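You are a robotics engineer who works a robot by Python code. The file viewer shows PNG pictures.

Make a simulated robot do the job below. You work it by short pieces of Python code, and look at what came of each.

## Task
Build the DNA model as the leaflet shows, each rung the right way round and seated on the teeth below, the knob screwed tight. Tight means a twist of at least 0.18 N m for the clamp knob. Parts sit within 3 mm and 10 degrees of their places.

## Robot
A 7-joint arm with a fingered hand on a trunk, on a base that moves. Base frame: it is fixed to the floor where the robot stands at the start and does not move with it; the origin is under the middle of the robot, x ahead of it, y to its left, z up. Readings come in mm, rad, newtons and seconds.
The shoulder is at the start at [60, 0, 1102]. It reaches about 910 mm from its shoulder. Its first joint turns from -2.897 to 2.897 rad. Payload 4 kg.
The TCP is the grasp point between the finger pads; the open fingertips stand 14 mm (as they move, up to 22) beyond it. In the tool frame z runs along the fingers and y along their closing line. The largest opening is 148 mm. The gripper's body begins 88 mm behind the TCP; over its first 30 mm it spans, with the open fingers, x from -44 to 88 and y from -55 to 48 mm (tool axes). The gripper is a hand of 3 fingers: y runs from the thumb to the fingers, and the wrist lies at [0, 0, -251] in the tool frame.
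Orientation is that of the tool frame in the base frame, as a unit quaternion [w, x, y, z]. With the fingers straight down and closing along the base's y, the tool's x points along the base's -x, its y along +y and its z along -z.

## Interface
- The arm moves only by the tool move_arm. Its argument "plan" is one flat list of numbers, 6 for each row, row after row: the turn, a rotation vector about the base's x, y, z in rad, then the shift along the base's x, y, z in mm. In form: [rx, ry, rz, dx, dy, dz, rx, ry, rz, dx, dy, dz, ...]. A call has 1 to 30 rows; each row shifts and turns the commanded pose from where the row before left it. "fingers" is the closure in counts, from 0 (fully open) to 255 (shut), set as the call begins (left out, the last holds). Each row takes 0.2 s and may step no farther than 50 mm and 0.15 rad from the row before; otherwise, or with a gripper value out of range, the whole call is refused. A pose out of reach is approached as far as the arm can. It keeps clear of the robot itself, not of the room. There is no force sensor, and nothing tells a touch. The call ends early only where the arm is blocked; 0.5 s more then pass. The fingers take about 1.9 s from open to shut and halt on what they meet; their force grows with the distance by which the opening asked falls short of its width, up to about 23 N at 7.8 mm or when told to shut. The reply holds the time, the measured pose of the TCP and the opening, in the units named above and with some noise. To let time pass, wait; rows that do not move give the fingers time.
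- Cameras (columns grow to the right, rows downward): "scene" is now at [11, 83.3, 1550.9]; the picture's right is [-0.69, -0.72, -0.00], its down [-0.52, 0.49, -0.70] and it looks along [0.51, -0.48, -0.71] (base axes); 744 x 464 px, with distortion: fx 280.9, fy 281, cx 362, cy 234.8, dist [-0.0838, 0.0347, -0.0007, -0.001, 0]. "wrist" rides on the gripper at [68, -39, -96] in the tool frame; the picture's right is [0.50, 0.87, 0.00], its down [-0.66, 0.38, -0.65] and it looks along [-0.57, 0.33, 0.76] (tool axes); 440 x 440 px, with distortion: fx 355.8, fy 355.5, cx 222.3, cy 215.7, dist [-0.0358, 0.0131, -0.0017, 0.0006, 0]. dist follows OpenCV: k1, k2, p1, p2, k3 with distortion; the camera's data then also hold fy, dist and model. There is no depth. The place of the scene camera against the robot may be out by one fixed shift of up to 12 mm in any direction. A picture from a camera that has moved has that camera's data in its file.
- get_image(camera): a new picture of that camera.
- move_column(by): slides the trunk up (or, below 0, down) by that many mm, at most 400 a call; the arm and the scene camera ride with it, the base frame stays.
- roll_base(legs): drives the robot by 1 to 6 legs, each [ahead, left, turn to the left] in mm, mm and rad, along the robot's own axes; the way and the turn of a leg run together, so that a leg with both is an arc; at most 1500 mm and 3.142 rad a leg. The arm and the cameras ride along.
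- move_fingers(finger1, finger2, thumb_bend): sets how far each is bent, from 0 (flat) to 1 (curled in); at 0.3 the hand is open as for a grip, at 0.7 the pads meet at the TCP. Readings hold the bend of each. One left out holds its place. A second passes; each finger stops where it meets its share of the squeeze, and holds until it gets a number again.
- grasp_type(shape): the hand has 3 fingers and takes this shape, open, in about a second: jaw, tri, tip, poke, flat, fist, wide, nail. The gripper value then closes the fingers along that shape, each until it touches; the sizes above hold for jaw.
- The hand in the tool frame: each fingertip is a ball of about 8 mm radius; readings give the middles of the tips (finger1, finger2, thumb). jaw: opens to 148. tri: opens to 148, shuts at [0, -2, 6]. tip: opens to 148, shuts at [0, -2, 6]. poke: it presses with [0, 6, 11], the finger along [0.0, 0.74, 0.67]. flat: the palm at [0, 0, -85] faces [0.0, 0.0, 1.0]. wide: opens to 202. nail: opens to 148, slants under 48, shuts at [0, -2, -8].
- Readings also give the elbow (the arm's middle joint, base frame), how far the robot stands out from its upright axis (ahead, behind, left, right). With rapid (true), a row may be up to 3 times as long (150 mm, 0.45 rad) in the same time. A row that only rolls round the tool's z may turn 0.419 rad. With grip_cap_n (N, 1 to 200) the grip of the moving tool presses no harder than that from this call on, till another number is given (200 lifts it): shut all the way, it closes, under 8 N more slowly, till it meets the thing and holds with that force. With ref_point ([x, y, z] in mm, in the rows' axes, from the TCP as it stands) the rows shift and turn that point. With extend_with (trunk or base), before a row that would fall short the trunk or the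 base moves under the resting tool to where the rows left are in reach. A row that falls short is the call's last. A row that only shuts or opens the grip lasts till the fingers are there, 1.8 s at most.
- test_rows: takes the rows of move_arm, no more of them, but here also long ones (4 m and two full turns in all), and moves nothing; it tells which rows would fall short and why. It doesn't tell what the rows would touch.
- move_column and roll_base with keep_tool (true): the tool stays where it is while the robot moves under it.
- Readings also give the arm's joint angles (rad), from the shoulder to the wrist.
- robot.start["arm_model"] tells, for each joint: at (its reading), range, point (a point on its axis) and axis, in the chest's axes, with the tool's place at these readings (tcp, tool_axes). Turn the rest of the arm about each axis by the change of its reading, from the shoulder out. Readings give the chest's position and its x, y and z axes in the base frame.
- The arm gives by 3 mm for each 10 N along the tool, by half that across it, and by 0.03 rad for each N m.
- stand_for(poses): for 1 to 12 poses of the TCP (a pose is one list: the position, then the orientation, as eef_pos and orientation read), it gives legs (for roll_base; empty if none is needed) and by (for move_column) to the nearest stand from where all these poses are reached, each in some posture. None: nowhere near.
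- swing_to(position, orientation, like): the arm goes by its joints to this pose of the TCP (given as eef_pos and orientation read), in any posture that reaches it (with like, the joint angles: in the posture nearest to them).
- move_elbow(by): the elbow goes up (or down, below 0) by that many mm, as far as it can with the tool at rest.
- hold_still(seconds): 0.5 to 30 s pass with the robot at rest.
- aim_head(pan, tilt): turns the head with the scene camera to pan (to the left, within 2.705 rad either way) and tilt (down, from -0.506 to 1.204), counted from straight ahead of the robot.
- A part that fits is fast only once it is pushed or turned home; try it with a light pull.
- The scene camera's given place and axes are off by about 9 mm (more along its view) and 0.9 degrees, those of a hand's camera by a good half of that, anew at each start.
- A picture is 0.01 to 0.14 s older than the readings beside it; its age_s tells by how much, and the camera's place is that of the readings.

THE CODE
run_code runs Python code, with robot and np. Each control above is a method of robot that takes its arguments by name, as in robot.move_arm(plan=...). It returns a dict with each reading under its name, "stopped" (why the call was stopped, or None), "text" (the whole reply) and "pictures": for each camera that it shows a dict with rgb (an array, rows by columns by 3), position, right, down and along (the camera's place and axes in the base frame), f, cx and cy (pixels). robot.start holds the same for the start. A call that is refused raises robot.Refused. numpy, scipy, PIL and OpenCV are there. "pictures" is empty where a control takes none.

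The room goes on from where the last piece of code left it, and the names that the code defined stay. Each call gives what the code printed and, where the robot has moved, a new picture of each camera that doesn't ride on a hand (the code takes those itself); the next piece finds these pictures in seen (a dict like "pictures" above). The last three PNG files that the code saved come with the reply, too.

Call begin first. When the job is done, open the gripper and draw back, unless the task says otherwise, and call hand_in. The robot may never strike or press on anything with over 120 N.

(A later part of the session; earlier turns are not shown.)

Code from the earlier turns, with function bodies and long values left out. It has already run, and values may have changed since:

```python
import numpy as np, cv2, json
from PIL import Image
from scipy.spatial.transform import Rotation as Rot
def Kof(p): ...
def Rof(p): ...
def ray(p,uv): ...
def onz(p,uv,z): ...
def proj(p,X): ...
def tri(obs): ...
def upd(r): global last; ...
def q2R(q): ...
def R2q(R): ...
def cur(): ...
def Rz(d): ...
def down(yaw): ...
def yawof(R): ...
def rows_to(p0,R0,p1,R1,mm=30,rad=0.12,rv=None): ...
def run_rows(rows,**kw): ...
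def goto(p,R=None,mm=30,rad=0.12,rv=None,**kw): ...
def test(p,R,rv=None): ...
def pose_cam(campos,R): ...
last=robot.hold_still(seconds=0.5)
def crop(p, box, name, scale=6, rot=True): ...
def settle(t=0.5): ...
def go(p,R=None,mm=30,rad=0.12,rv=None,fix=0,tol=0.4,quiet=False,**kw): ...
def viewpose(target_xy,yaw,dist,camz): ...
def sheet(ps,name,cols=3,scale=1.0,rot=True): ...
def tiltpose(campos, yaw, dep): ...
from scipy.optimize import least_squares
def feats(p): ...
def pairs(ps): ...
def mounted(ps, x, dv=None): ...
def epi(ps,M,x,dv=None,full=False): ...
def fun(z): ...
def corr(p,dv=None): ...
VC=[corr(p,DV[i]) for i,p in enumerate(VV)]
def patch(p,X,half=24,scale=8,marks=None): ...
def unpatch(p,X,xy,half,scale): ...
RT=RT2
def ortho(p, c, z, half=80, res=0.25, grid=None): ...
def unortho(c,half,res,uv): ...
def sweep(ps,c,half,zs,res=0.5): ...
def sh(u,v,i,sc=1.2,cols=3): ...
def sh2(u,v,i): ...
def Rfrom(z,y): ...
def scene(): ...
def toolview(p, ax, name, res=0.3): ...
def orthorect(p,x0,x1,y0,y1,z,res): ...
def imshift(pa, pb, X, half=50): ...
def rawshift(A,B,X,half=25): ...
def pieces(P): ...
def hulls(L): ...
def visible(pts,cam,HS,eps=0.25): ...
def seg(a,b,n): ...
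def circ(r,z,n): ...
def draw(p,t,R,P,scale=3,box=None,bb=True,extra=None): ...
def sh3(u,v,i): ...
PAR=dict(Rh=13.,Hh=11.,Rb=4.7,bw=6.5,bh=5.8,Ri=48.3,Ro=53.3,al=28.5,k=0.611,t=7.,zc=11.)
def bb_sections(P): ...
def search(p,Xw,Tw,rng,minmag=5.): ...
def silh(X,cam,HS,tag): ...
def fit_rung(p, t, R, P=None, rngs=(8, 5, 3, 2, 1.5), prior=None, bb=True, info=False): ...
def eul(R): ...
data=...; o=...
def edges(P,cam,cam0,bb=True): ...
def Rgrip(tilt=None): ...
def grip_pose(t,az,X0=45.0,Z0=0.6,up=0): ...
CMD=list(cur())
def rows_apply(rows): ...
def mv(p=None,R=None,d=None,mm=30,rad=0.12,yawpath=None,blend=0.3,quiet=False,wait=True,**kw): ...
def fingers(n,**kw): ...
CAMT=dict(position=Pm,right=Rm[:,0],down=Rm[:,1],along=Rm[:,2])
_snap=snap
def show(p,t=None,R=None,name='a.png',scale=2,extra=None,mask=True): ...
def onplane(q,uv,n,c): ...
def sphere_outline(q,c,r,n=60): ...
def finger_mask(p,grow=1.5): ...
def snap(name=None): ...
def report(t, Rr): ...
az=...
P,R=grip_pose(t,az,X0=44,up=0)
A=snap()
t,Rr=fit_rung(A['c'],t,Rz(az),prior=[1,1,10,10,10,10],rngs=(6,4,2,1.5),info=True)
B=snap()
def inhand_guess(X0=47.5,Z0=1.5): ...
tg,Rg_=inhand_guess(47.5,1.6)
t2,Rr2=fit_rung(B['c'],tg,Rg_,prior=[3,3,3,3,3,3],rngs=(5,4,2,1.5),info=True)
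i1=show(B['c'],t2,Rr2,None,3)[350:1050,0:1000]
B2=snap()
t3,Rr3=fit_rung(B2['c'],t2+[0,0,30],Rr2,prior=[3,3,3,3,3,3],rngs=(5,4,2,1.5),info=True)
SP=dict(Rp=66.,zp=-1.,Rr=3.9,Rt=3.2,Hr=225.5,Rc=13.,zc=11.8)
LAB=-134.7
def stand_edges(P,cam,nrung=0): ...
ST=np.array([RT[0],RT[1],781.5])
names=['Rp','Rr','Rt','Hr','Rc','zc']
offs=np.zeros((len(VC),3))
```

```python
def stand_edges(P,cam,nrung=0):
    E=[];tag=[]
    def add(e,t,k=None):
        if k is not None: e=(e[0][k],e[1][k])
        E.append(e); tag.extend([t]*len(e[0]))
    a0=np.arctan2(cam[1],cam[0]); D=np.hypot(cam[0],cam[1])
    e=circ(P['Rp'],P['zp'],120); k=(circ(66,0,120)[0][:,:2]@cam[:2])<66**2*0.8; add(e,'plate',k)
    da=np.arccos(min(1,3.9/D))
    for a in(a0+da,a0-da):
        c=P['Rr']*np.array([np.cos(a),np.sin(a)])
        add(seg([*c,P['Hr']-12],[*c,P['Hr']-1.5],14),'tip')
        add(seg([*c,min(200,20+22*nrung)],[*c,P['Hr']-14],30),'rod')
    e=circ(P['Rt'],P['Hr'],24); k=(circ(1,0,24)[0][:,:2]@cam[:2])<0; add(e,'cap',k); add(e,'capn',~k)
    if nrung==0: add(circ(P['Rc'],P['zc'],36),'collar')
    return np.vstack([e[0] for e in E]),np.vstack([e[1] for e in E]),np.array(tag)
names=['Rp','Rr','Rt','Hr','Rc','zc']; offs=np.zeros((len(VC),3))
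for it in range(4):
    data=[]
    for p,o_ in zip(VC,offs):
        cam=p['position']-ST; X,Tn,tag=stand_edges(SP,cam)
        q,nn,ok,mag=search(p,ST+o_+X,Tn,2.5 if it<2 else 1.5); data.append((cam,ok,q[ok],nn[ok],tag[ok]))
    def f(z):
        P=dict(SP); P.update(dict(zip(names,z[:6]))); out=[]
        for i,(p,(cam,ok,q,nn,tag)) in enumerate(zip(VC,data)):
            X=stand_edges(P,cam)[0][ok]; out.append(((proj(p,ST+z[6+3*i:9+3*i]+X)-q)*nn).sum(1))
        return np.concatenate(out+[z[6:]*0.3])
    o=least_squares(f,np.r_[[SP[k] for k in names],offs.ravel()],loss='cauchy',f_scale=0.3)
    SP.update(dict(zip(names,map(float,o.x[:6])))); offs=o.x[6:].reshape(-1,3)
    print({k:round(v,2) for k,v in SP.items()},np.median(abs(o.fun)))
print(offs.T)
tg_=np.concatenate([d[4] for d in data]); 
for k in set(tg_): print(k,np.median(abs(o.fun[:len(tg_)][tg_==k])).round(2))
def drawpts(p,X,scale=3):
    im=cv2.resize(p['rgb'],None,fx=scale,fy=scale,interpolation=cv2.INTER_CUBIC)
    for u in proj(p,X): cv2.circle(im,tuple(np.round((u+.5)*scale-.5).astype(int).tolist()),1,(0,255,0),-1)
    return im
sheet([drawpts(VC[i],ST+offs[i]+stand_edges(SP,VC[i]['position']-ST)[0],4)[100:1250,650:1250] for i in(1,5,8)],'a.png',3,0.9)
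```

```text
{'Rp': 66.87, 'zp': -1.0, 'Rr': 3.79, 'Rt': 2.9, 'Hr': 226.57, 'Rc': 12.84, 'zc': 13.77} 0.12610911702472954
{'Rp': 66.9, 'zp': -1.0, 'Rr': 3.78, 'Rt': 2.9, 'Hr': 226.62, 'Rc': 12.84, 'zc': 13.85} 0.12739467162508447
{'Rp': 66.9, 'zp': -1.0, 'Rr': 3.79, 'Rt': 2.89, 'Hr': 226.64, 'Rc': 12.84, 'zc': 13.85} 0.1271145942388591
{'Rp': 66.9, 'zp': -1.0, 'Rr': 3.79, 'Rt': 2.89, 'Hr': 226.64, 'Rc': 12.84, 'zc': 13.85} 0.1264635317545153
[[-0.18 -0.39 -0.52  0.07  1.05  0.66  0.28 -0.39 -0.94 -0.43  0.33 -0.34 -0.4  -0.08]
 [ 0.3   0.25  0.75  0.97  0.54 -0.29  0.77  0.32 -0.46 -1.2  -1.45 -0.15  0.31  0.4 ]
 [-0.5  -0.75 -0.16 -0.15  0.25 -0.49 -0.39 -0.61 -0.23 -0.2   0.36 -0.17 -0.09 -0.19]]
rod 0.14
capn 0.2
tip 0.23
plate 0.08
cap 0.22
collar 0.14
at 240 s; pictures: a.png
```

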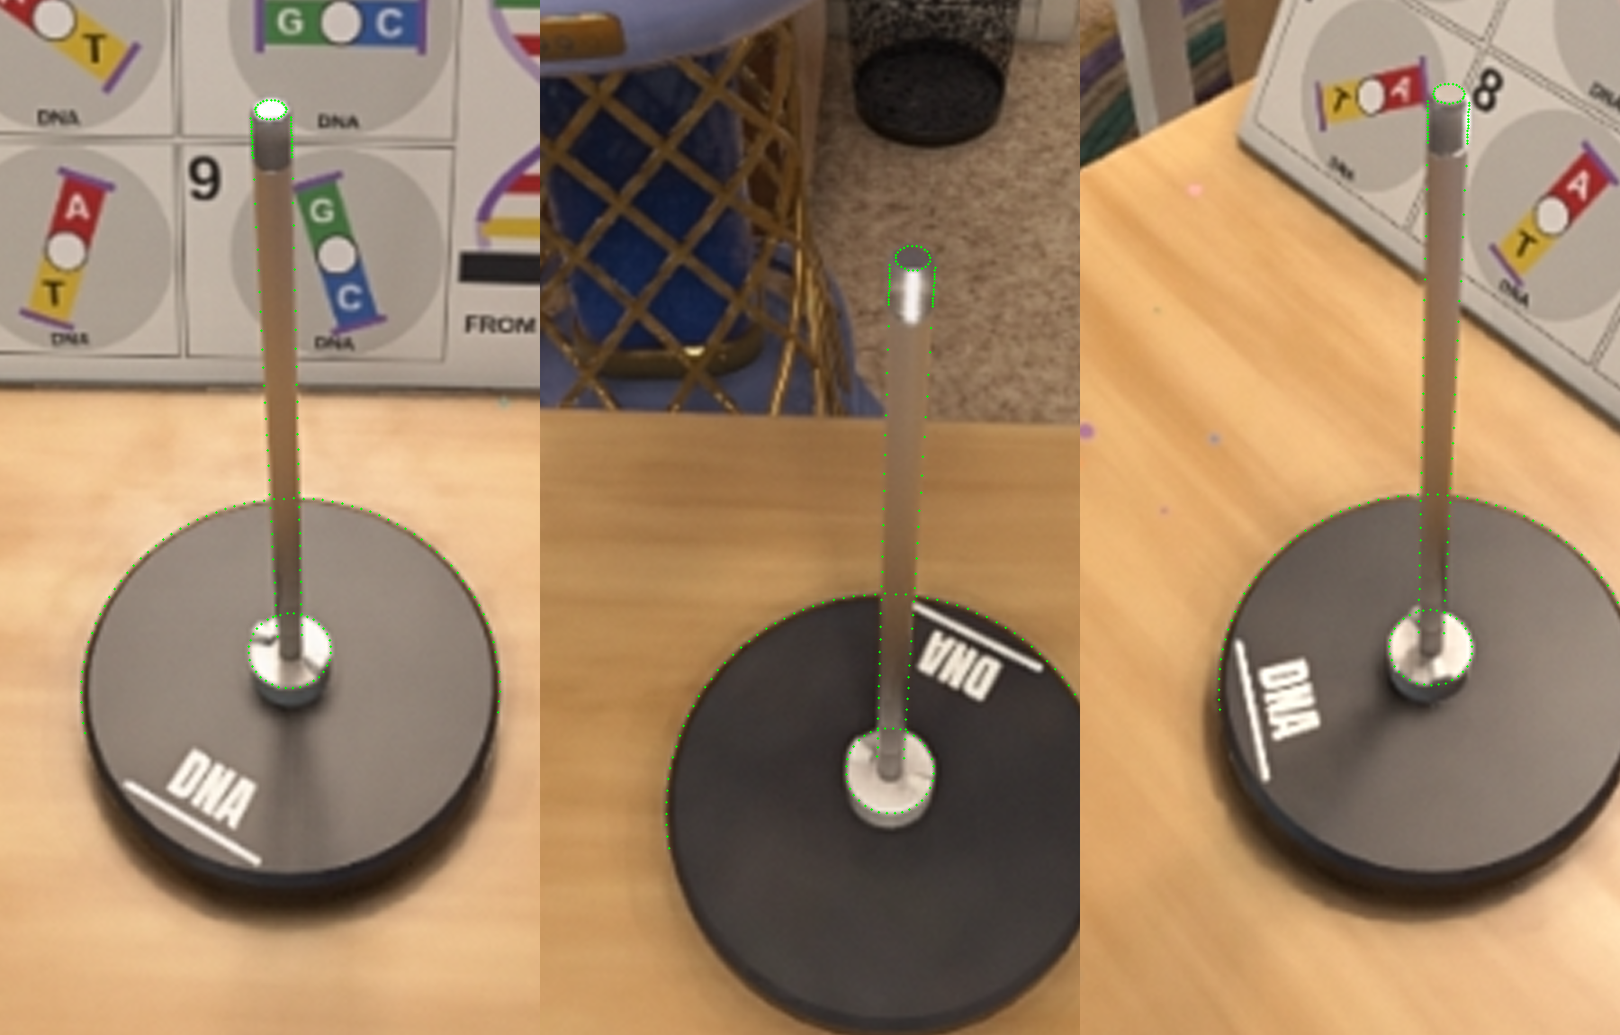

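```python
names=['Rp','Rr','Rt','Hr','Rc','zc','zp']; offs=np.zeros((len(VC),3)); nn_=len(names)
for it in range(3):
    data=[]
    for p,o_ in zip(VC,offs):
        cam=p['position']-ST; X,Tn,tag=stand_edges(SP,cam)
        q,nn,ok,mag=search(p,ST+o_+X,Tn,2.5 if it<1 else 1.5); data.append((cam,ok,q[ok],nn[ok],tag[ok]))
    def f(z):
        P=dict(SP); P.update(dict(zip(names,z[:nn_]))); out=[]
        for i,(p,(cam,ok,q,nn,tag)) in enumerate(zip(VC,data)):
            X=stand_edges(P,cam)[0][ok]; e=((proj(p,ST+z[nn_+3*i:nn_+3+3*i]+X)-q)*nn).sum(1)/0.3; out.append(np.sign(e)*np.sqrt(np.log1p(e**2))*0.3)
        return np.concatenate(out+[z[nn_:]*2.0])
    o=least_squares(f,np.r_[[SP[k] for k in names],offs.ravel()])
    SP.update(dict(zip(names,map(float,o.x[:nn_])))); offs=o.x[nn_:].reshape(-1,3)
    print({k:round(v,2) for k,v in SP.items()},np.median(abs(o.fun)))
print(offs.T)
def fit_stand(p,t,nrung=0,rngs=(8,5,3,2,1.5),sig=(5,5,5),srot=0.15,occ=None,info=True,use=None):
    t=np.array(t,float); x=np.zeros(5); top=np.array([0,0,SP['Hr']])
    def W(x,X): return t+x[:3]+top+Rot.from_rotvec(np.radians([x[3],x[4],0])).apply(X-top)
    for rng in rngs:
        cam=p['position']-t-x[:3]; X,Tn,tag=stand_edges(SP,cam,nrung)
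        v=np.ones(len(X),bool)
        if use is not None: v&=np.isin(tag,use)
        for (tr,Rr) in (occ or []):
            v&=visible(Rr.inv().apply(W(x,X)-tr),Rr.inv().apply(p['position']-tr),HS0,eps=-1.5)
        X,Tn,tag=X[v],Tn[v],tag[v]
        q,nn,ok,mag=search(p,W(x,X),Tn,rng); X,q,nn,tag=X[ok],q[ok],nn[ok],tag[ok]; sc=max(0.3,rng/5)
        def f(x):
            e=((proj(p,W(x,X))-q)*nn).sum(1)/sc
            return np.r_[np.sign(e)*np.sqrt(np.log1p(e**2))*0.7,x[:3]/np.array(sig),x[3:]/srot]
        o=least_squares(f,x); x=o.x
    e=((proj(p,W(x,X))-q)*nn).sum(1)
    if info: print(' stand top',t+x[:3]+top,'tilt',x[3:],{k:(int((tag==k).sum()),round(float(np.median(abs(e[tag==k]))),2)) for k in sorted(set(map(str,tag)))})
    return t+x[:3],W(x,X)
HS0=hulls(pieces(PAR))
for p in VC[:14:2]: fit_stand(p,ST)
```

```text
{'Rp': 67.25, 'zp': -3.31, 'Rr': 3.8, 'Rt': 2.86, 'Hr': 225.54, 'Rc': 12.89, 'zc': 11.62} 0.12226537697915088
{'Rp': 67.27, 'zp': -3.33, 'Rr': 3.81, 'Rt': 2.89, 'Hr': 225.57, 'Rc': 12.9, 'zc': 11.6} 0.12617010129361828
{'Rp': 67.26, 'zp': -3.33, 'Rr': 3.81, 'Rt': 2.9, 'Hr': 225.57, 'Rc': 12.9, 'zc': 11.6} 0.12684874284202785
[[ 0.16  0.22  0.05 -0.07  0.11 -0.02  0.    0.14 -0.   -0.03 -0.03  0.04  0.04  0.02]
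 [ 0.07  0.1  -0.04  0.05 -0.03 -0.07  0.1  -0.06  0.02 -0.18 -0.21  0.03  0.01 -0.02]
 [-0.04 -0.02  0.08  0.03  0.09 -0.06 -0.08 -0.06  0.03 -0.08  0.1   0.01  0.01 -0.01]]
 stand top [ 581.14 -252.88 1006.97] tilt [-0.06 -0.03] {'cap': (12, 0.29), 'capn': (12, 0.23), 'collar': (34, 0.12), 'plate': (70, 0.05), 'rod': (60, 0.07), 'tip': (28, 0.09)}
 stand top [ 581.16 -253.   1007.21] tilt [-0.03  0.03] {'cap': (12, 0.33), 'capn': (12, 0.16), 'collar': (34, 0.07), 'plate': (70, 0.06), 'rod': (60, 0.14), 'tip': (28, 0.59)}
 stand top [ 581.11 -253.39 1007.2 ] tilt [ 0.1  -0.02] {'cap': (12, 0.34), 'capn': (11, 0.14), 'collar': (34, 0.15), 'plate': (69, 0.06), 'rod': (59, 0.15), 'tip': (28, 0.84)}
 stand top [ 581.16 -252.81 1007.09] tilt [-0.03  0.02] {'cap': (12, 0.28), 'capn': (10, 0.25), 'collar': (36, 0.2), 'plate': (73, 0.05), 'rod': (57, 0.13), 'tip': (28, 0.12)}
 stand top [ 581.03 -253.   1007.11] tilt [-0.03 -0.02] {'cap': (10, 0.24), 'capn': (12, 0.08), 'collar': (35, 0.13), 'plate': (70, 0.07), 'rod': (59, 0.15), 'tip': (27, 1.08)}
 stand top [ 581.15 -253.36 1007.48] tilt [-0.06  0.02] {'cap': (12, 0.23), 'capn': (9, 0.07), 'collar': (36, 0.14), 'plate': (70, 0.08), 'rod': (54, 0.18), 'tip': (28, 0.59)}
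 stand top [ 581.04 -252.95 1007.15] tilt [-0.05 -0.  ] {'cap': (12, 0.25), 'capn': (12, 0.22), 'collar': (35, 0.1), 'plate': (76, 0.07), 'rod': (60, 0.09), 'tip': (28, 0.08)}
at 240 s; pictures: none, as the robot has not moved
```

```python
def finger_mask2(p,held):
    q=dict(p)
    tips=np.array(p['tips'],float)
    if held:
        rt=np.hypot(tips[:,0],tips[:,1]); tips[:,:2]*=((rt+2)/rt)[:,None]
        tips[1,:2]*=8   # finger 2 lies behind the rung
    q['tips']=tips; return finger_mask(q)
def snap(name=None,held=False):
    p=_snap(name); p['tips']=last['fingertips']; p['mask']=finger_mask2(p,False)
    if held:
        tips=np.array(p['tips'],float); rt=np.hypot(tips[:,0],tips[:,1]); tips[:,:2]*=((rt+2)/rt)[:,None]
        q=dict(p); q['tips']=tips; p['mask']=finger_mask(q)
    q=dict(p); q.update(CAMT); p['tool']=q
    if held: q['mask']=finger_mask2(p,True)
    p['cmd']=(CMD[0].copy(),CMD[1]); c=dict(p); M=CMD[1].as_matrix()
    c['position']=CMD[0]+M@CAMT['position']
    for k in('right','down','along'): c[k]=M@CAMT[k]
    p['c']=c; return p
def nominal_ih(X0=45.8,Z0=0.6):
    Ri=Rgrip().inv(); return np.array([0,0,6.])-Ri.apply([X0,0,Z0]),Ri
def measure_ih(A,ih=None,rngs=(5,3,2,1.5),prior=(2,2,2,2,2,2)):
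    t,R=ih or nominal_ih()
    t,R=fit_rung(A['tool'],t,R,prior=prior,rngs=rngs,info=True)
    print(' in hand: finger axis in rung frame',R.inv().apply(np.array([0,0,6])-t),'rot',eul(R.inv()*Rgrip().inv()),'hub in tool',t)
    return t,R
def tool_for(t,az,ih):
    R=Rz(az)*ih[1].inv(); return np.array(t)-R.apply(ih[0]),R
def rung_now(ih): return CMD[0]+CMD[1].apply(ih[0]),CMD[1]*ih[1]
mv(d=[-20,20,270],mm=25)
A=snap(held=True); IH=measure_ih(A)
show(A['tool'],*IH)
AZ1=LAB+180
P,R=tool_for([ST[0],ST[1],1090],AZ1,IH); print(P,yawof(R))
def test_yaw(p,R,yawpath):
    p0,R0=CMD; rest=((Rz(yawpath)*R0).inv()*R).as_rotvec(); n=20
    Rs=[Rz(yawpath*i/n)*R0*Rot.from_rotvec(rest*i/n) for i in range(n+1)]
    rows=[list((Rs[i+1]*Rs[i].inv()).as_rotvec())+list((p-p0)/n) for i in range(n)]
    rows+= [[0,0,0,0,0,-57]]*5
    print(robot.test_rows(plan=[float(x) for r in rows for x in r])['text'])
test_yaw(P,R,-228)
```

```text
at [ 566.7 -608.1 1083. ] err [0.48 1.23 0.43] rot [ 0.12  0.16 -0.  ] q [0.337, 0.438, 0.265, 1.445, 0.017, 1.339, -2.028] open 14.9
 fit n 168 med 0.25 inl 0.77
 in hand: finger axis in rung frame [45.99 -0.05  0.13] rot [-0.21  1.17 -0.04] hub in tool [ 0.12 45.38 13.46]
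[ 614.13 -219.74 1096.06] 135.07925723309367
every row is in reach
fingertips at the last pose, as now bent (base frame): [[619.0, -233.0, 808.0], [601.0, -216.0, 807.0], [624.0, -209.0, 805.0]]
at 243 s; pictures: scene, a.png
```

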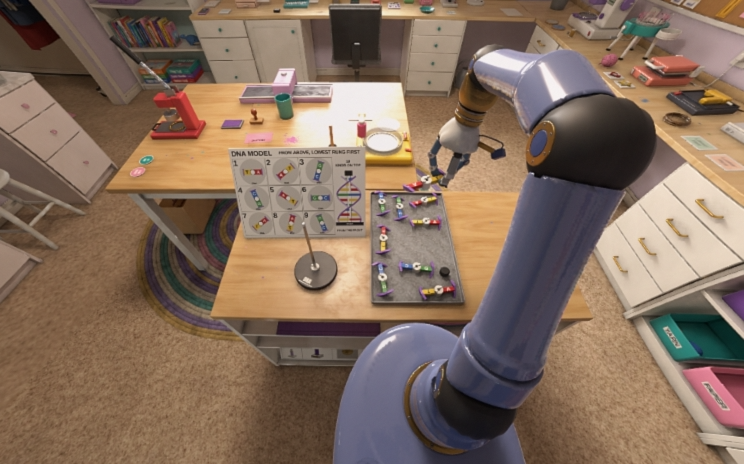

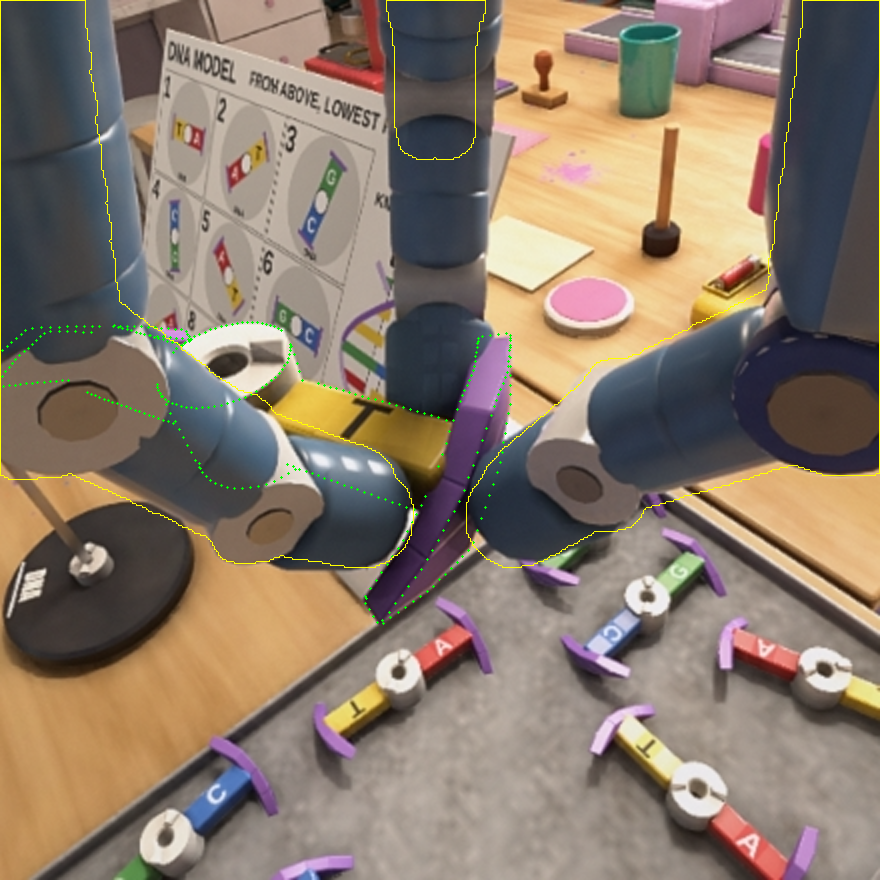

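```python
mv(P,R,yawpath=-228,mm=25,rad=0.13)
A=snap(held=True); IH=measure_ih(A,IH)
ts,Xs=fit_stand(A['c'],ST,occ=[rung_now(IH)])
show(A['c'],*rung_now(IH),extra=Xs)
print(last['elbow'])
```

```text
at [ 613.2 -218.7 1095. ] err [-0.93  1.04 -1.06] rot [-0.31  0.14  0.34] q [-0.803, 0.712, -0.141, 0.944, 0.026, 1.639, 2.744] open 15.6
 fit n 164 med 0.24 inl 0.7
 in hand: finger axis in rung frame [46.71 -0.29 -0.13] rot [-0.02  1.56  0.72] hub in tool [-0.26 46.08 13.64]
 stand top [ 581.98 -252.5  1008.04] tilt [ 0.21 -0.01] {'cap': (12, 0.21), 'capn': (9, 0.12), 'collar': (25, 0.09), 'plate': (59, 0.09), 'rod': (56, 0.18), 'tip': (28, 0.23)}
[343.2, -317.2, 1333.0]
at 250 s; pictures: scene, a.png
```

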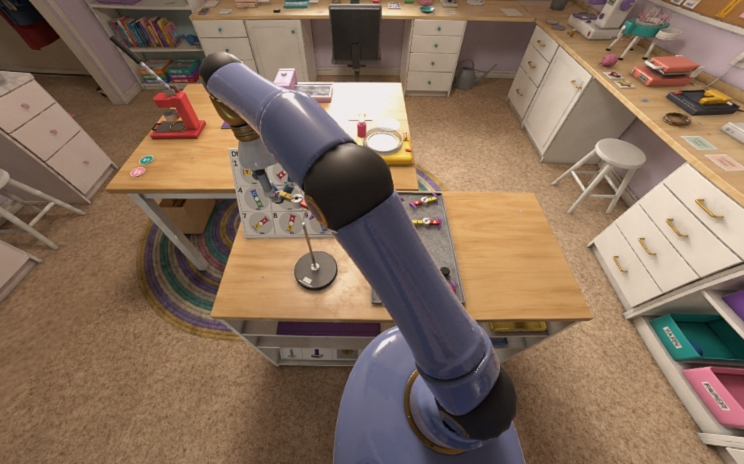

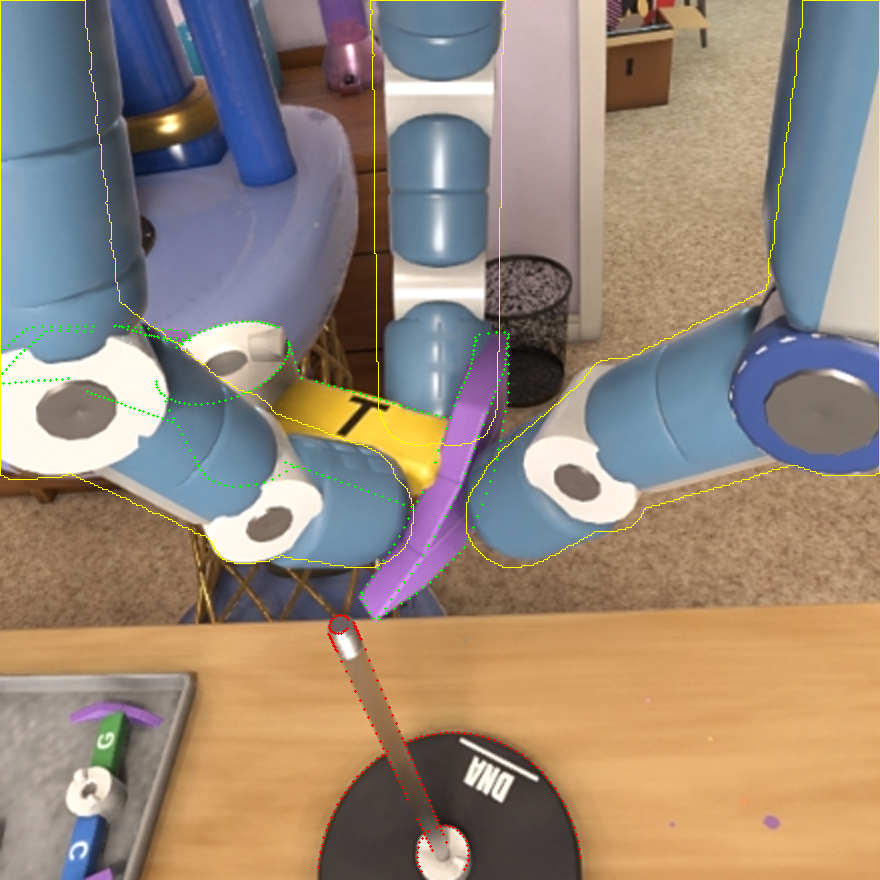

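```python
for i in range(3):
    settle(2); A=snap(held=True); IH=measure_ih(A,IH,rngs=(3,2,1.5))
def look(nr=0,prior=(2,2,2,2,2,2),verbose=True):
    global IH,STc,A,Xs
    A=snap(held=True); IH=measure_ih(A,IH,rngs=(4,2,1.5),prior=prior)
    tr,Rr=rung_now(IH)
    occ=[(tr,Rr)]+[(STc+[0,0,22.6+22*k],Rz(LAB+36*k)) for k in range(nr)]
    STc,Xs=fit_stand(A['c'],STc,nrung=nr,occ=occ,rngs=(5,3,2,1.5),sig=(2,2,1.5))
    b=tr+Rr.apply([0,0,-11]); e=b-(STc+[0,0,SP['Hr']])
    print(' >> hub bottom minus rod top',e,'rung rot',eul(Rr))
    return e
STc=ts.copy()
def hover(h,az,**kw):
    P,R=tool_for(STc+[0,0,SP['Hr']+11+h],az,IH); mv(P,R,blend=0,**kw)
ims=[]
for h in [40,15,6]:
    hover(h,AZ1,mm=15); e=look(); ims.append(show(A['c'],*rung_now(IH),name=None,extra=Xs)[250:,:600])
Image.fromarray(np.hstack(ims)).save('a.png')
```

```text
fit n 161 med 0.26 inl 0.71
 in hand: finger axis in rung frame [46.74 -0.3  -0.12] rot [-0.01  1.62  0.95] hub in tool [-0.28 46.1  13.7 ]
 fit n 177 med 0.28 inl 0.72
 in hand: finger axis in rung frame [46.7  -0.27 -0.  ] rot [0.2  1.02 0.76] hub in tool [-0.42 46.13 13.33]
 fit n 176 med 0.26 inl 0.72
 in hand: finger axis in rung frame [46.75 -0.24  0.01] rot [0.28 1.07 0.82] hub in tool [-0.45 46.16 13.38]
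at [ 614.9 -217.4 1066.2] err [-0.85  1.42  1.22] rot [-0.13 -0.14 -0.2 ] q [-0.798, 0.721, -0.138, 1.021, 0.04, 1.553, 2.737] open 14.9
 fit n 180 med 0.23 inl 0.71
 in hand: finger axis in rung frame [46.79 -0.36  0.09] rot [0.17 1.02 0.94] hub in tool [-0.49 46.2  13.43]
 stand top [ 582.58 -253.21 1006.98] tilt [0.07 0.17] {'capn': (6, 0.12), 'collar': (36, 0.13), 'plate': (61, 0.07), 'rod': (54, 0.16), 'tip': (21, 0.14)}
 >> hub bottom minus rod top [-0.64  0.67 41.03] rung rot [45.41  0.05 -0.13]
at [ 614.6 -218.9 1039.9] err [-1.88  0.7   0.91] rot [-0.25 -0.2  -0.09] q [-0.799, 0.728, -0.14, 1.089, 0.042, 1.48, 2.735] open 15.6
 fit n 177 med 0.24 inl 0.73
 in hand: finger axis in rung frame [46.99  0.02 -0.09] rot [-0.05  0.87  0.54] hub in tool [ 0.07 46.44 13.15]
 stand top [ 582.93 -252.64 1006.58] tilt [0.21 0.13] {'collar': (33, 0.13), 'plate': (63, 0.07), 'rod': (50, 0.16)}
 >> hub bottom minus rod top [-0.17 -1.07 15.7 ] rung rot [45.52  0.15  0.4 ]
at [ 614.9 -216.7 1029.3] err [-1.76  1.91 -0.12] rot [-0.08  0.19  0.13] q [-0.801, 0.737, -0.138, 1.103, 0.044, 1.456, 2.737] open 15.6
 fit n 176 med 0.23 inl 0.75
 in hand: finger axis in rung frame [46.99  0.04 -0.07] rot [-0.04  0.86  0.37] hub in tool [ 0.08 46.44 13.16]
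 stand top [ 583.46 -252.67 1006.45] tilt [-0.   -0.03] {'collar': (34, 0.1), 'plate': (64, 0.06), 'rod': (50, 0.1)}
 >> hub bottom minus rod top [-0.54  0.04  6.13] rung rot [45.28  0.01  0.17]
at 260 s; pictures: scene, a.png
```

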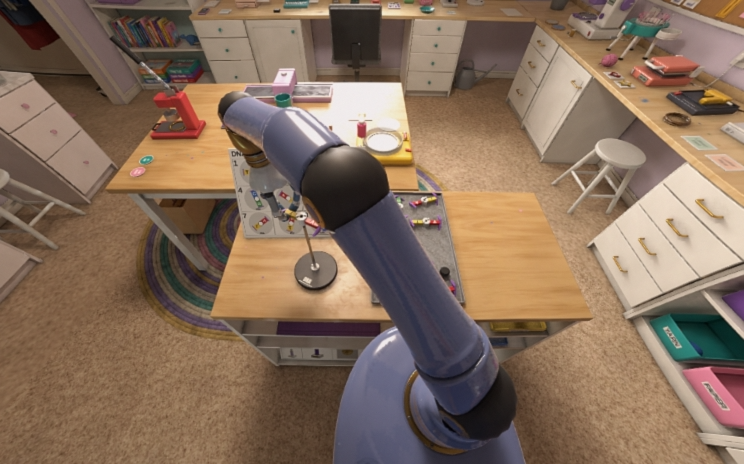

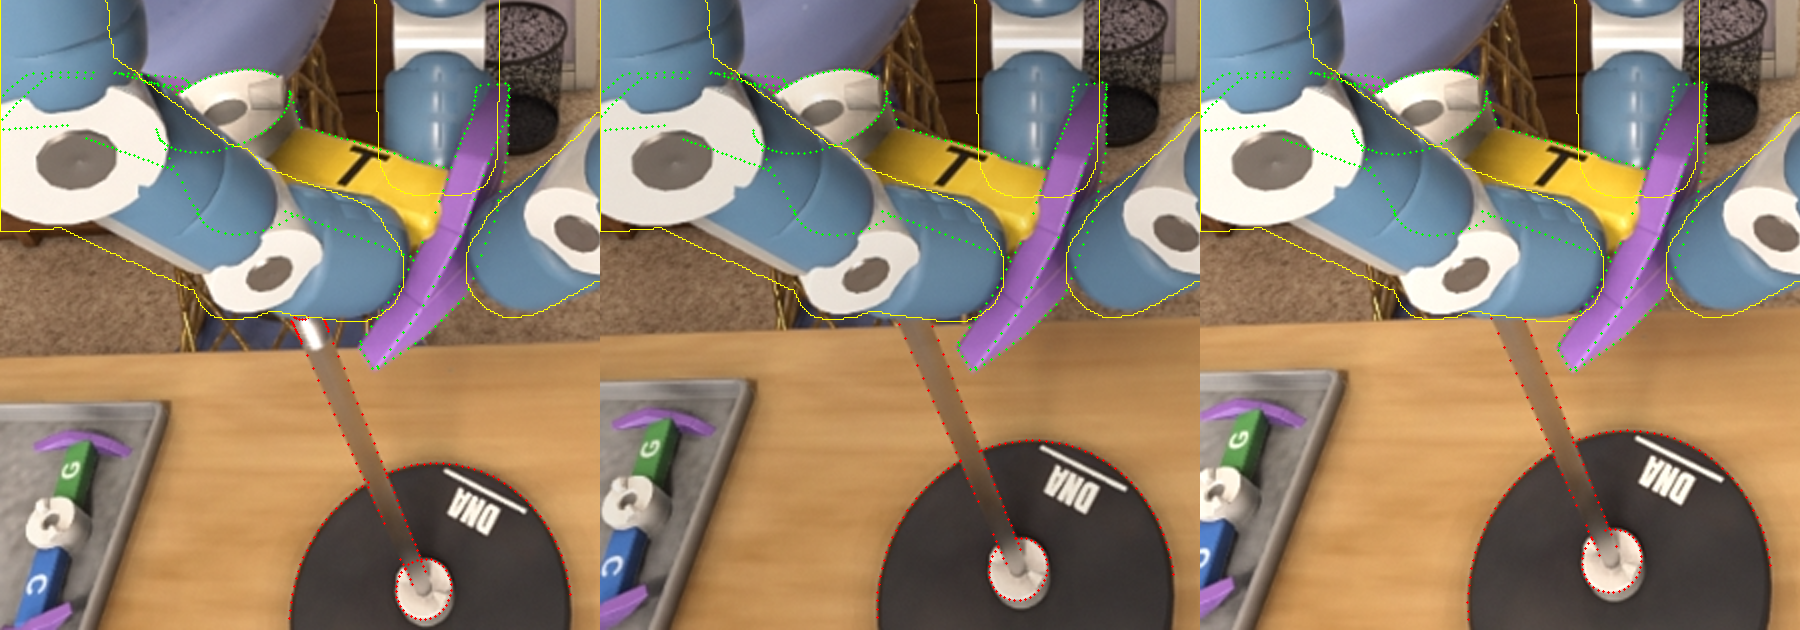

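```python
IH0=IH; ims=[]
STc=np.array([582.8,-252.8,781.3])
hover(-3.5,AZ1,mm=3); e=look(); ims.append(show(A['c'],*rung_now(IH),name=None,extra=Xs)[250:,:600])
print('hub shift in hand (world)',CMD[1].apply(IH[0]-IH0[0]))
Image.fromarray(np.hstack(ims)).save('a.png')
```

```text
at [ 616.2 -218.5 1018.9] err [-0.3   0.24 -1.32] rot [-0.17 -0.2   0.3 ] q [-0.805, 0.737, -0.141, 1.134, 0.04, 1.419, 2.74] open 15.5
 fit n 182 med 0.21 inl 0.73
 in hand: finger axis in rung frame [47.24 -0.07  0.03] rot [0.48 1.03 0.82] hub in tool [-0.45 46.65 13.45]
 stand top [ 582.25 -252.05 1007.27] tilt [0.06 0.1 ] {'collar': (34, 0.11), 'plate': (65, 0.07), 'rod': (44, 0.1)}
 >> hub bottom minus rod top [ 0.08 -0.59 -4.15] rung rot [44.79 -0.17 -0.45]
hub shift in hand (world) [-0.55  0.2  -0.25]
at 262 s; pictures: scene, a.png
```

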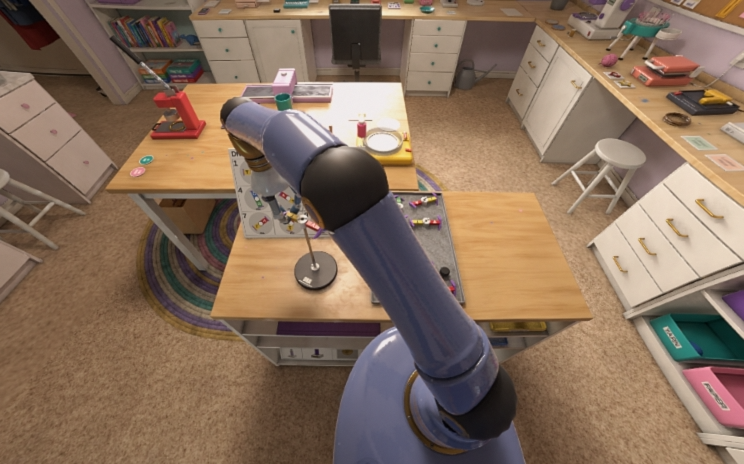

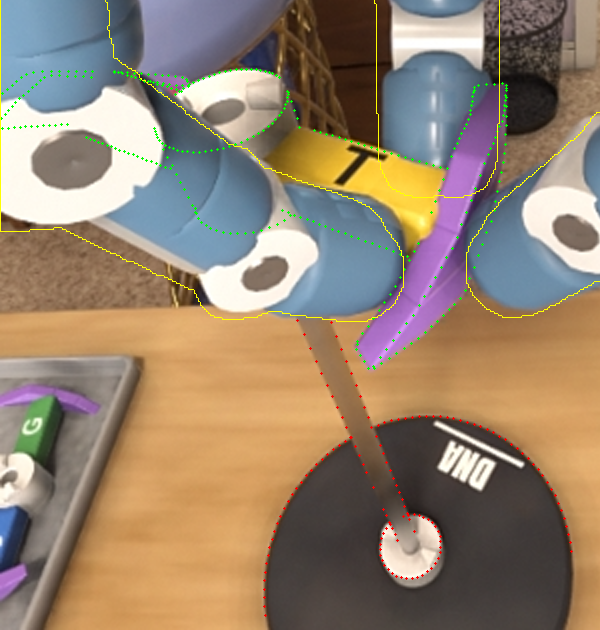

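```python
ims=[]
for h in [-12,-26,-45]:
    IH0=IH; mv(d=[0,0,h-e[2]],mm=5,blend=0); e=look(); ims.append(show(A['c'],*rung_now(IH),name=None,extra=Xs)[150:,:600])
    dsh=CMD[1].apply(IH[0]-IH0[0]); print('hub shift in hand (world)',dsh)
    if dsh[2]>1.5: break
Image.fromarray(np.hstack(ims)).save('a.png')
```

```text
at [ 616.  -217.1 1012.5] err [-0.5   1.64  0.13] rot [-0.17 -0.2   0.3 ] q [-0.806, 0.745, -0.141, 1.141, 0.042, 1.403, 2.74] open 14.6
 fit n 179 med 0.27 inl 0.73
 in hand: finger axis in rung frame [47.22 -0.11  0.15] rot [ 0.72  1.82 -0.25] hub in tool [-0.71 46.5  14.19]
 stand top [ 581.79 -252.82 1006.47] tilt [0.06 0.09] {'collar': (34, 0.09), 'plate': (66, 0.05), 'rod': (41, 0.12)}
 >> hub bottom minus rod top [  0.34   0.64 -11.95] rung rot [44.53 -0.95  0.63]
hub shift in hand (world) [-0.16  0.21 -0.76]
at [ 616.5 -218.1  998.7] err [0.   0.64 0.38] rot [-0.17 -0.2   0.3 ] q [-0.808, 0.756, -0.141, 1.166, 0.044, 1.368, 2.74] open 14.6
 fit n 179 med 0.26 inl 0.77
 in hand: finger axis in rung frame [47.33 -0.05  0.14] rot [ 0.53  0.92 -0.24] hub in tool [-0.49 46.73 13.47]
 stand top [ 582.16 -253.09 1006.31] tilt [0.08 0.14] {'cap': (12, 0.06), 'capn': (10, 0.08), 'collar': (36, 0.17), 'plate': (67, 0.06), 'rod': (39, 0.21)}
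 >> hub bottom minus rod top [ -0.07   0.55 -25.1 ] rung rot [44.72 -0.05  0.61]
hub shift in hand (world) [ 0.07 -0.24  0.75]
at [ 615.1 -216.6  977.3] err [-1.4   2.14 -1.12] rot [-0.17 -0.2   0.3 ] q [-0.81, 0.777, -0.141, 1.197, 0.045, 1.318, 2.742] open 14.6
 fit n 171 med 0.26 inl 0.77
 in hand: finger axis in rung frame [47.39 -0.12  0.22] rot [-0.15  0.39 -0.11] hub in tool [ 0.   46.85 13.14]
 stand top [ 582.43 -253.37 1007.5 ] tilt [0.05 0.12] {'cap': (12, 0.08), 'capn': (12, 0.09), 'collar': (33, 0.15), 'plate': (64, 0.08), 'rod': (33, 0.21), 'tip': (27, 0.19)}
 >> hub bottom minus rod top [ -0.09   0.34 -45.85] rung rot [45.41  0.47  0.47]
hub shift in hand (world) [ 0.3  -0.4   0.34]
at 267 s; pictures: scene, a.png
```

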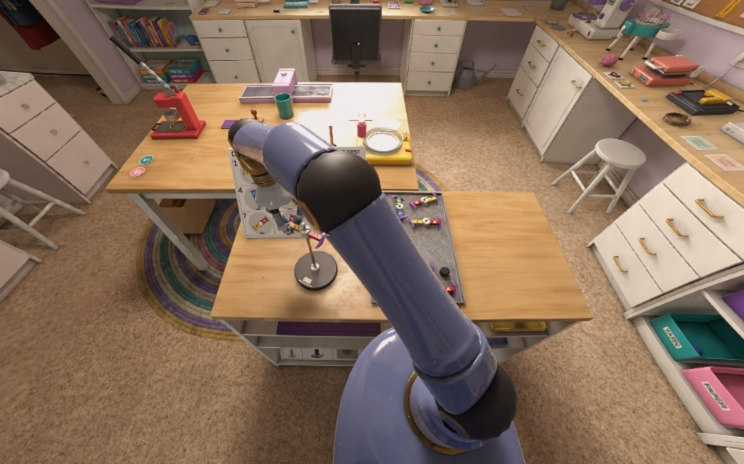

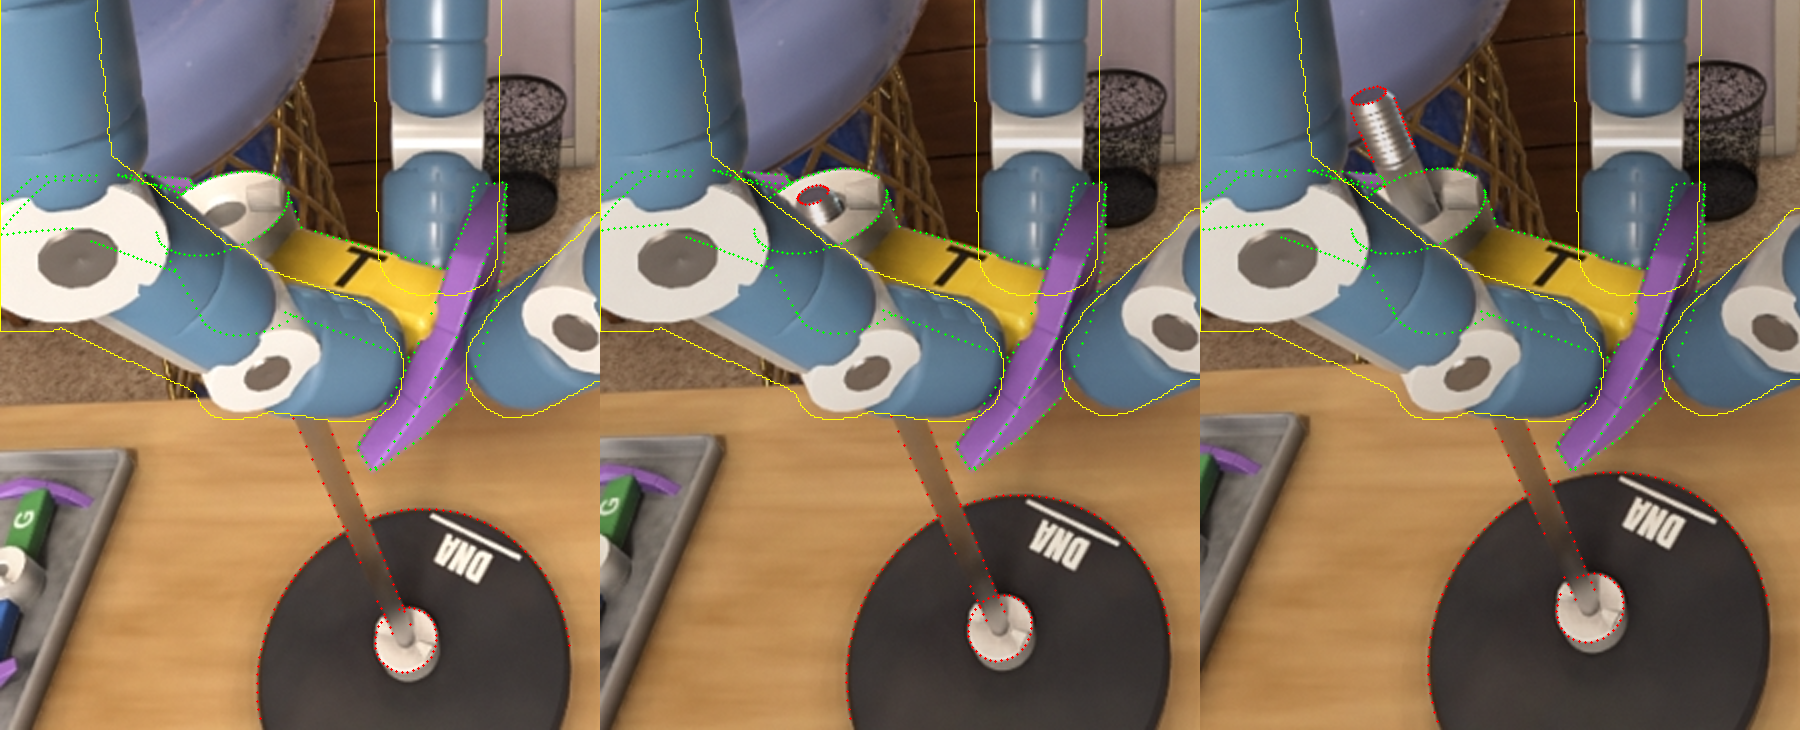

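```python
ims=[]
for h in [-85,-125,-165,-204]:
    IH0=IH; mv(d=[0,0,h-e[2]],mm=8,blend=0); e=look(); ims.append(show(A['c'],*rung_now(IH),name=None,extra=Xs))
    dsh=CMD[1].apply(IH[0]-IH0[0]); print('hub shift in hand (world)',dsh)
    if dsh[2]>1.5: break
sheet(ims,'a.png',2,0.85,rot=False); print(last['elbow'])
```

```text
at [ 616.  -216.3  939.6] err [-0.5   2.44  0.33] rot [-0.17 -0.2   0.3 ] q [-0.81, 0.822, -0.141, 1.236, 0.052, 1.234, 2.74] open 15.3
 fit n 165 med 0.32 inl 0.75
 in hand: finger axis in rung frame [48.   -0.06  0.17] rot [-0.03  0.63  0.31] hub in tool [-0.03 47.43 13.38]
 stand top [ 581.84 -253.85 1005.78] tilt [0.07 0.1 ] {'collar': (32, 0.12), 'plate': (58, 0.09), 'rod': (29, 0.33), 'tip': (7, 0.54)}
 >> hub bottom minus rod top [  0.14   0.38 -83.42] rung rot [45.29  0.23  0.06]
hub shift in hand (world) [-0.45 -0.41 -0.15]
at [ 614.9 -218.   898.6] err [-1.6   0.74  0.91] rot [-0.17 -0.2   0.3 ] q [-0.812, 0.874, -0.141, 1.276, 0.061, 1.141, 2.74] open 5.2
 fit n 75 med 0.56 inl 0.53
 in hand: finger axis in rung frame [48.83 -1.13  0.31] rot [-1.75  1.28 -1.01] hub in tool [ 0.34 48.15 14.19]
 stand top [ 583.36 -252.92 1005.97] tilt [0.01 0.12] {'collar': (29, 0.08), 'plate': (48, 0.07), 'rod': (18, 0.27)}
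 >> hub bottom minus rod top [  -1.81   -1.13 -125.88] rung rot [46.98 -0.46  1.37]
hub shift in hand (world) [-0.33 -0.85 -0.69]
at [ 617.7 -219.3  859.5] err [ 1.2  -0.56  0.93] rot [-0.17 -0.2   0.3 ] q [-0.808, 0.937, -0.14, 1.285, 0.07, 1.068, 2.735] open 0.1
 fit n 55 med 0.71 inl 0.49
 in hand: finger axis in rung frame [48.4 -0.3 -0.3] rot [-1.86  1.5  -0.21] hub in tool [ 1.27 47.76 13.7 ]
 stand top [ 582.84 -251.05 1005.  ] tilt [-0.01  0.16] {'collar': (19, 0.1), 'plate': (39, 0.13), 'rod': (8, 0.14)}
 >> hub bottom minus rod top [  -0.17   -3.4  -163.61] rung rot [47.11 -0.66  0.55]
hub shift in hand (world) [ 0.98 -0.33  0.42]
at [ 615.3 -218.7  817.1] err [-1.2   0.04 -1.09] rot [-0.01 -0.4   0.19] q [-0.808, 1.014, -0.138, 1.276, 0.08, 1.002, 2.735] open 0.1
 fit n 60 med 0.3 inl 0.67
 in hand: finger axis in rung frame [49.17  1.5  -0.07] rot [-0.79  0.47 -0.73] hub in tool [ 2.17 48.62 13.2 ]
 stand top [ 582.62 -252.19 1004.93] tilt [-0.08  0.09] {'collar': (3, 0.15), 'plate': (21, 0.38), 'rod': (4, 0.53)}
 >> hub bottom minus rod top [  -0.05   -3.52 -203.31] rung rot [46.05  0.38  1.1 ]
hub shift in hand (world) [ 0.11 -1.19  0.62]
[394.0, -285.3, 1249.3]
at 275 s; pictures: scene, a.png
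```

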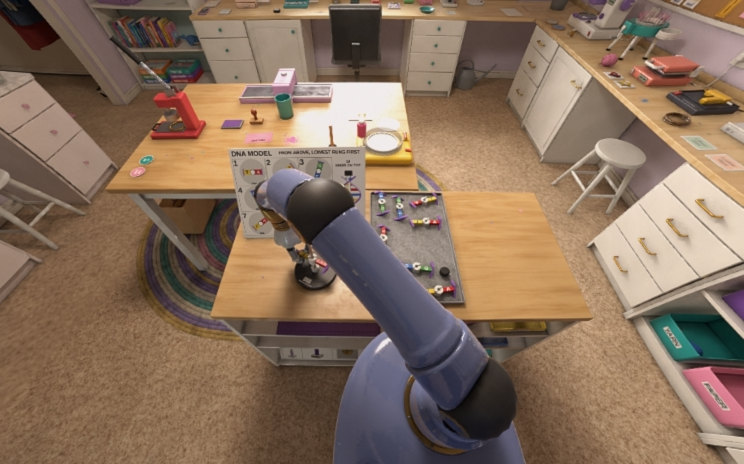

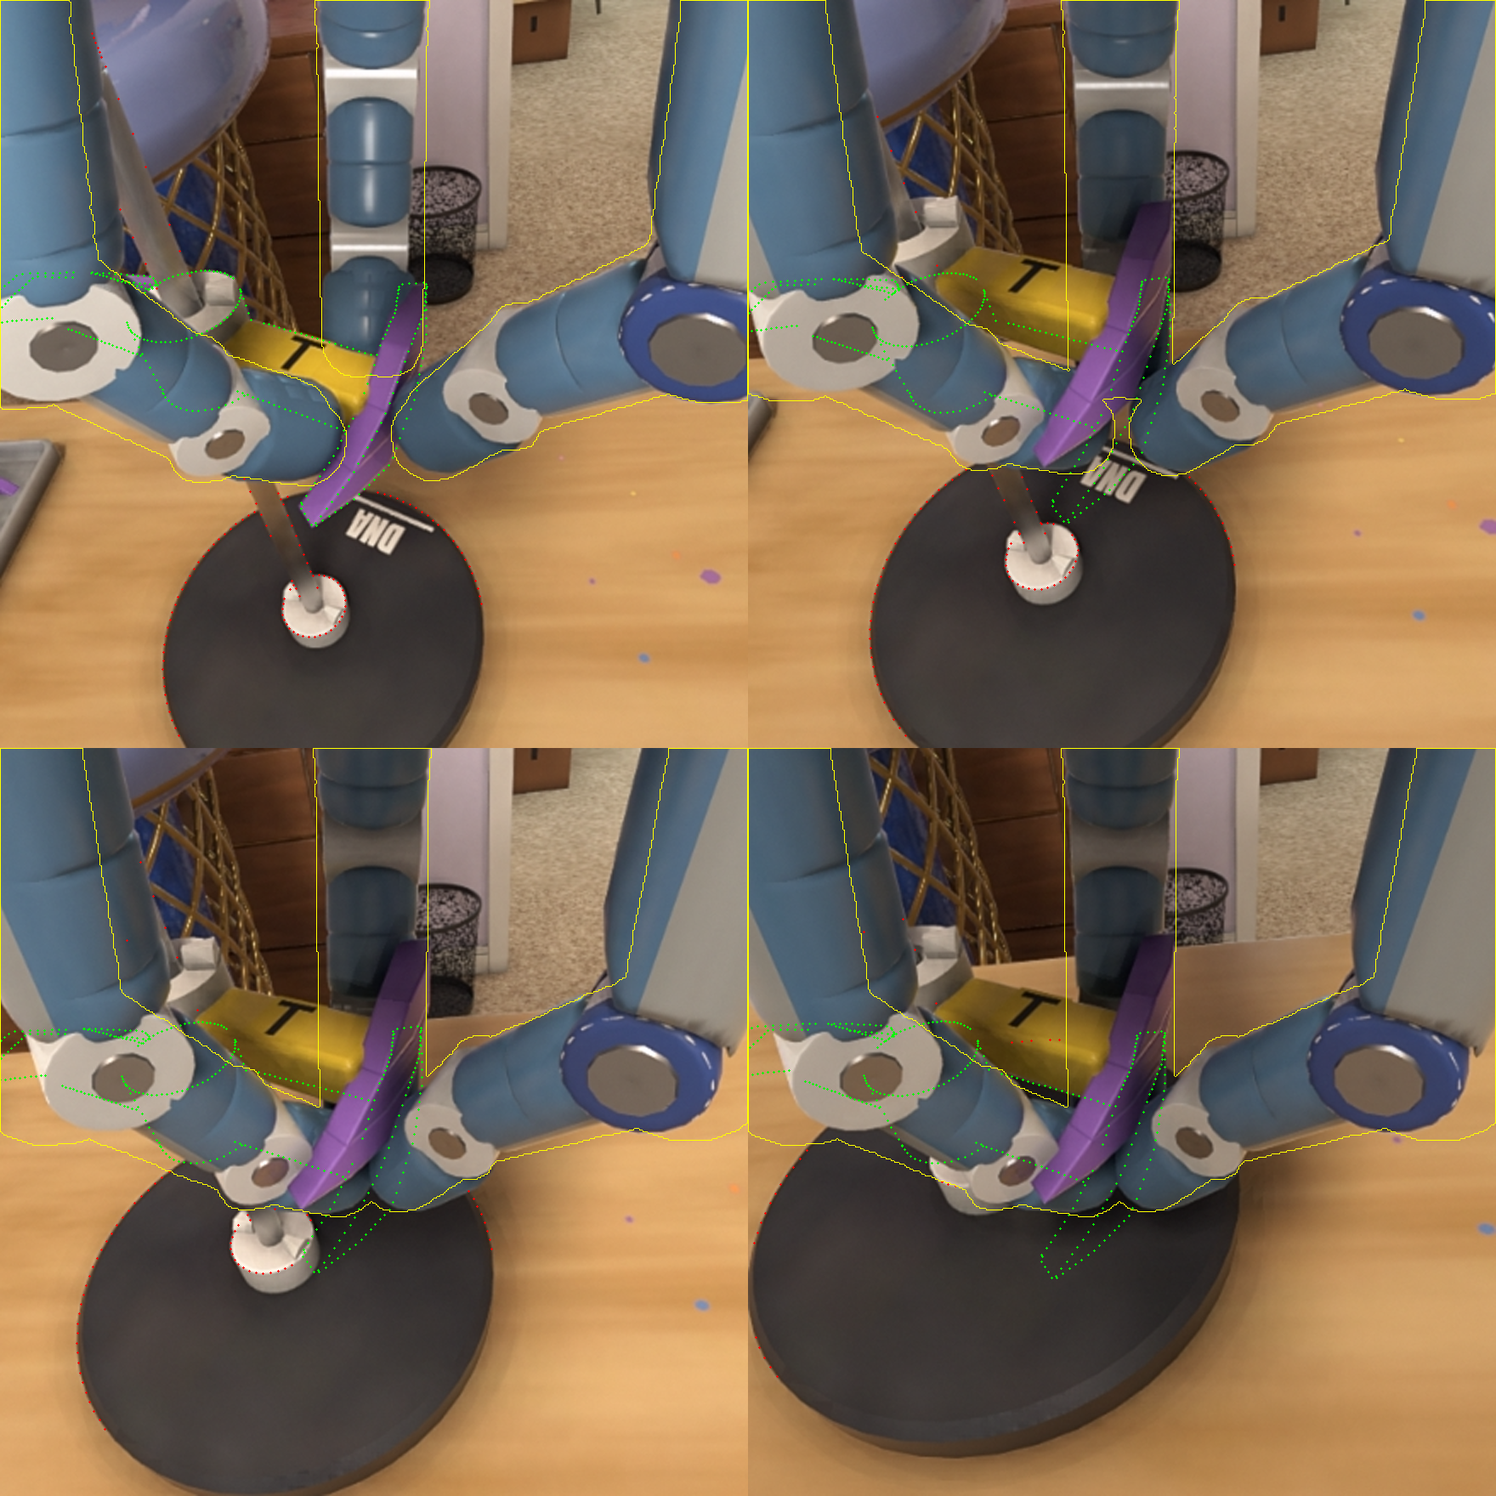

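```python
best=[]
A=snap(); A['tool']['mask']=finger_mask2(dict(A,tips=[[8,4.6,6],[-60,35,6],[0,-9,6]]),False)
for dz in [14,16,18,20,22]:
    t,R=nominal_ih(47.5,-dz); print(dz,end=' '); ih=measure_ih(A,(t,R),rngs=(8,5,3,2,1.5),prior=(3,3,3,3,3,3)); best.append(ih)
IH=best[2]; tr,Rr=rung_now(IH); print(tr,eul(Rr))
show(A['tool'],*IH); print(last['fingertips'])
```

```text
14  fit n 70 med 0.57 inl 0.51
 in hand: finger axis in rung frame [ 47.52   3.39 -15.56] rot [ 3.71  1.51 -2.01] hub in tool [ 0.81 49.55 -1.45]
16  fit n 95 med 0.5 inl 0.54
 in hand: finger axis in rung frame [ 45.94   0.59 -19.14] rot [1.16 4.42 2.58] hub in tool [-1.04 48.98 -2.78]
18  fit n 95 med 0.53 inl 0.53
 in hand: finger axis in rung frame [ 45.88   0.64 -19.19] rot [1.16 4.45 2.59] hub in tool [-0.99 48.93 -2.82]
20  fit n 110 med 0.22 inl 0.77
 in hand: finger axis in rung frame [ 46.04  -0.6  -23.2 ] rot [ 0.46 -0.17 -1.93] hub in tool [ -0.18  48.77 -10.73]
22  fit n 111 med 0.23 inl 0.75
 in hand: finger axis in rung frame [ 46.    -0.62 -23.24] rot [ 0.48 -0.12 -2.03] hub in tool [ -0.18  48.75 -10.74]
[ 582.11 -252.12  828.51] [44.28 -3.63 -2.15]
[[5.7, 5.1, 6.2], [-5.7, 3.9, 7.3], [0.5, -5.7, 6.5]]
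at 275 s; pictures: a.png
```

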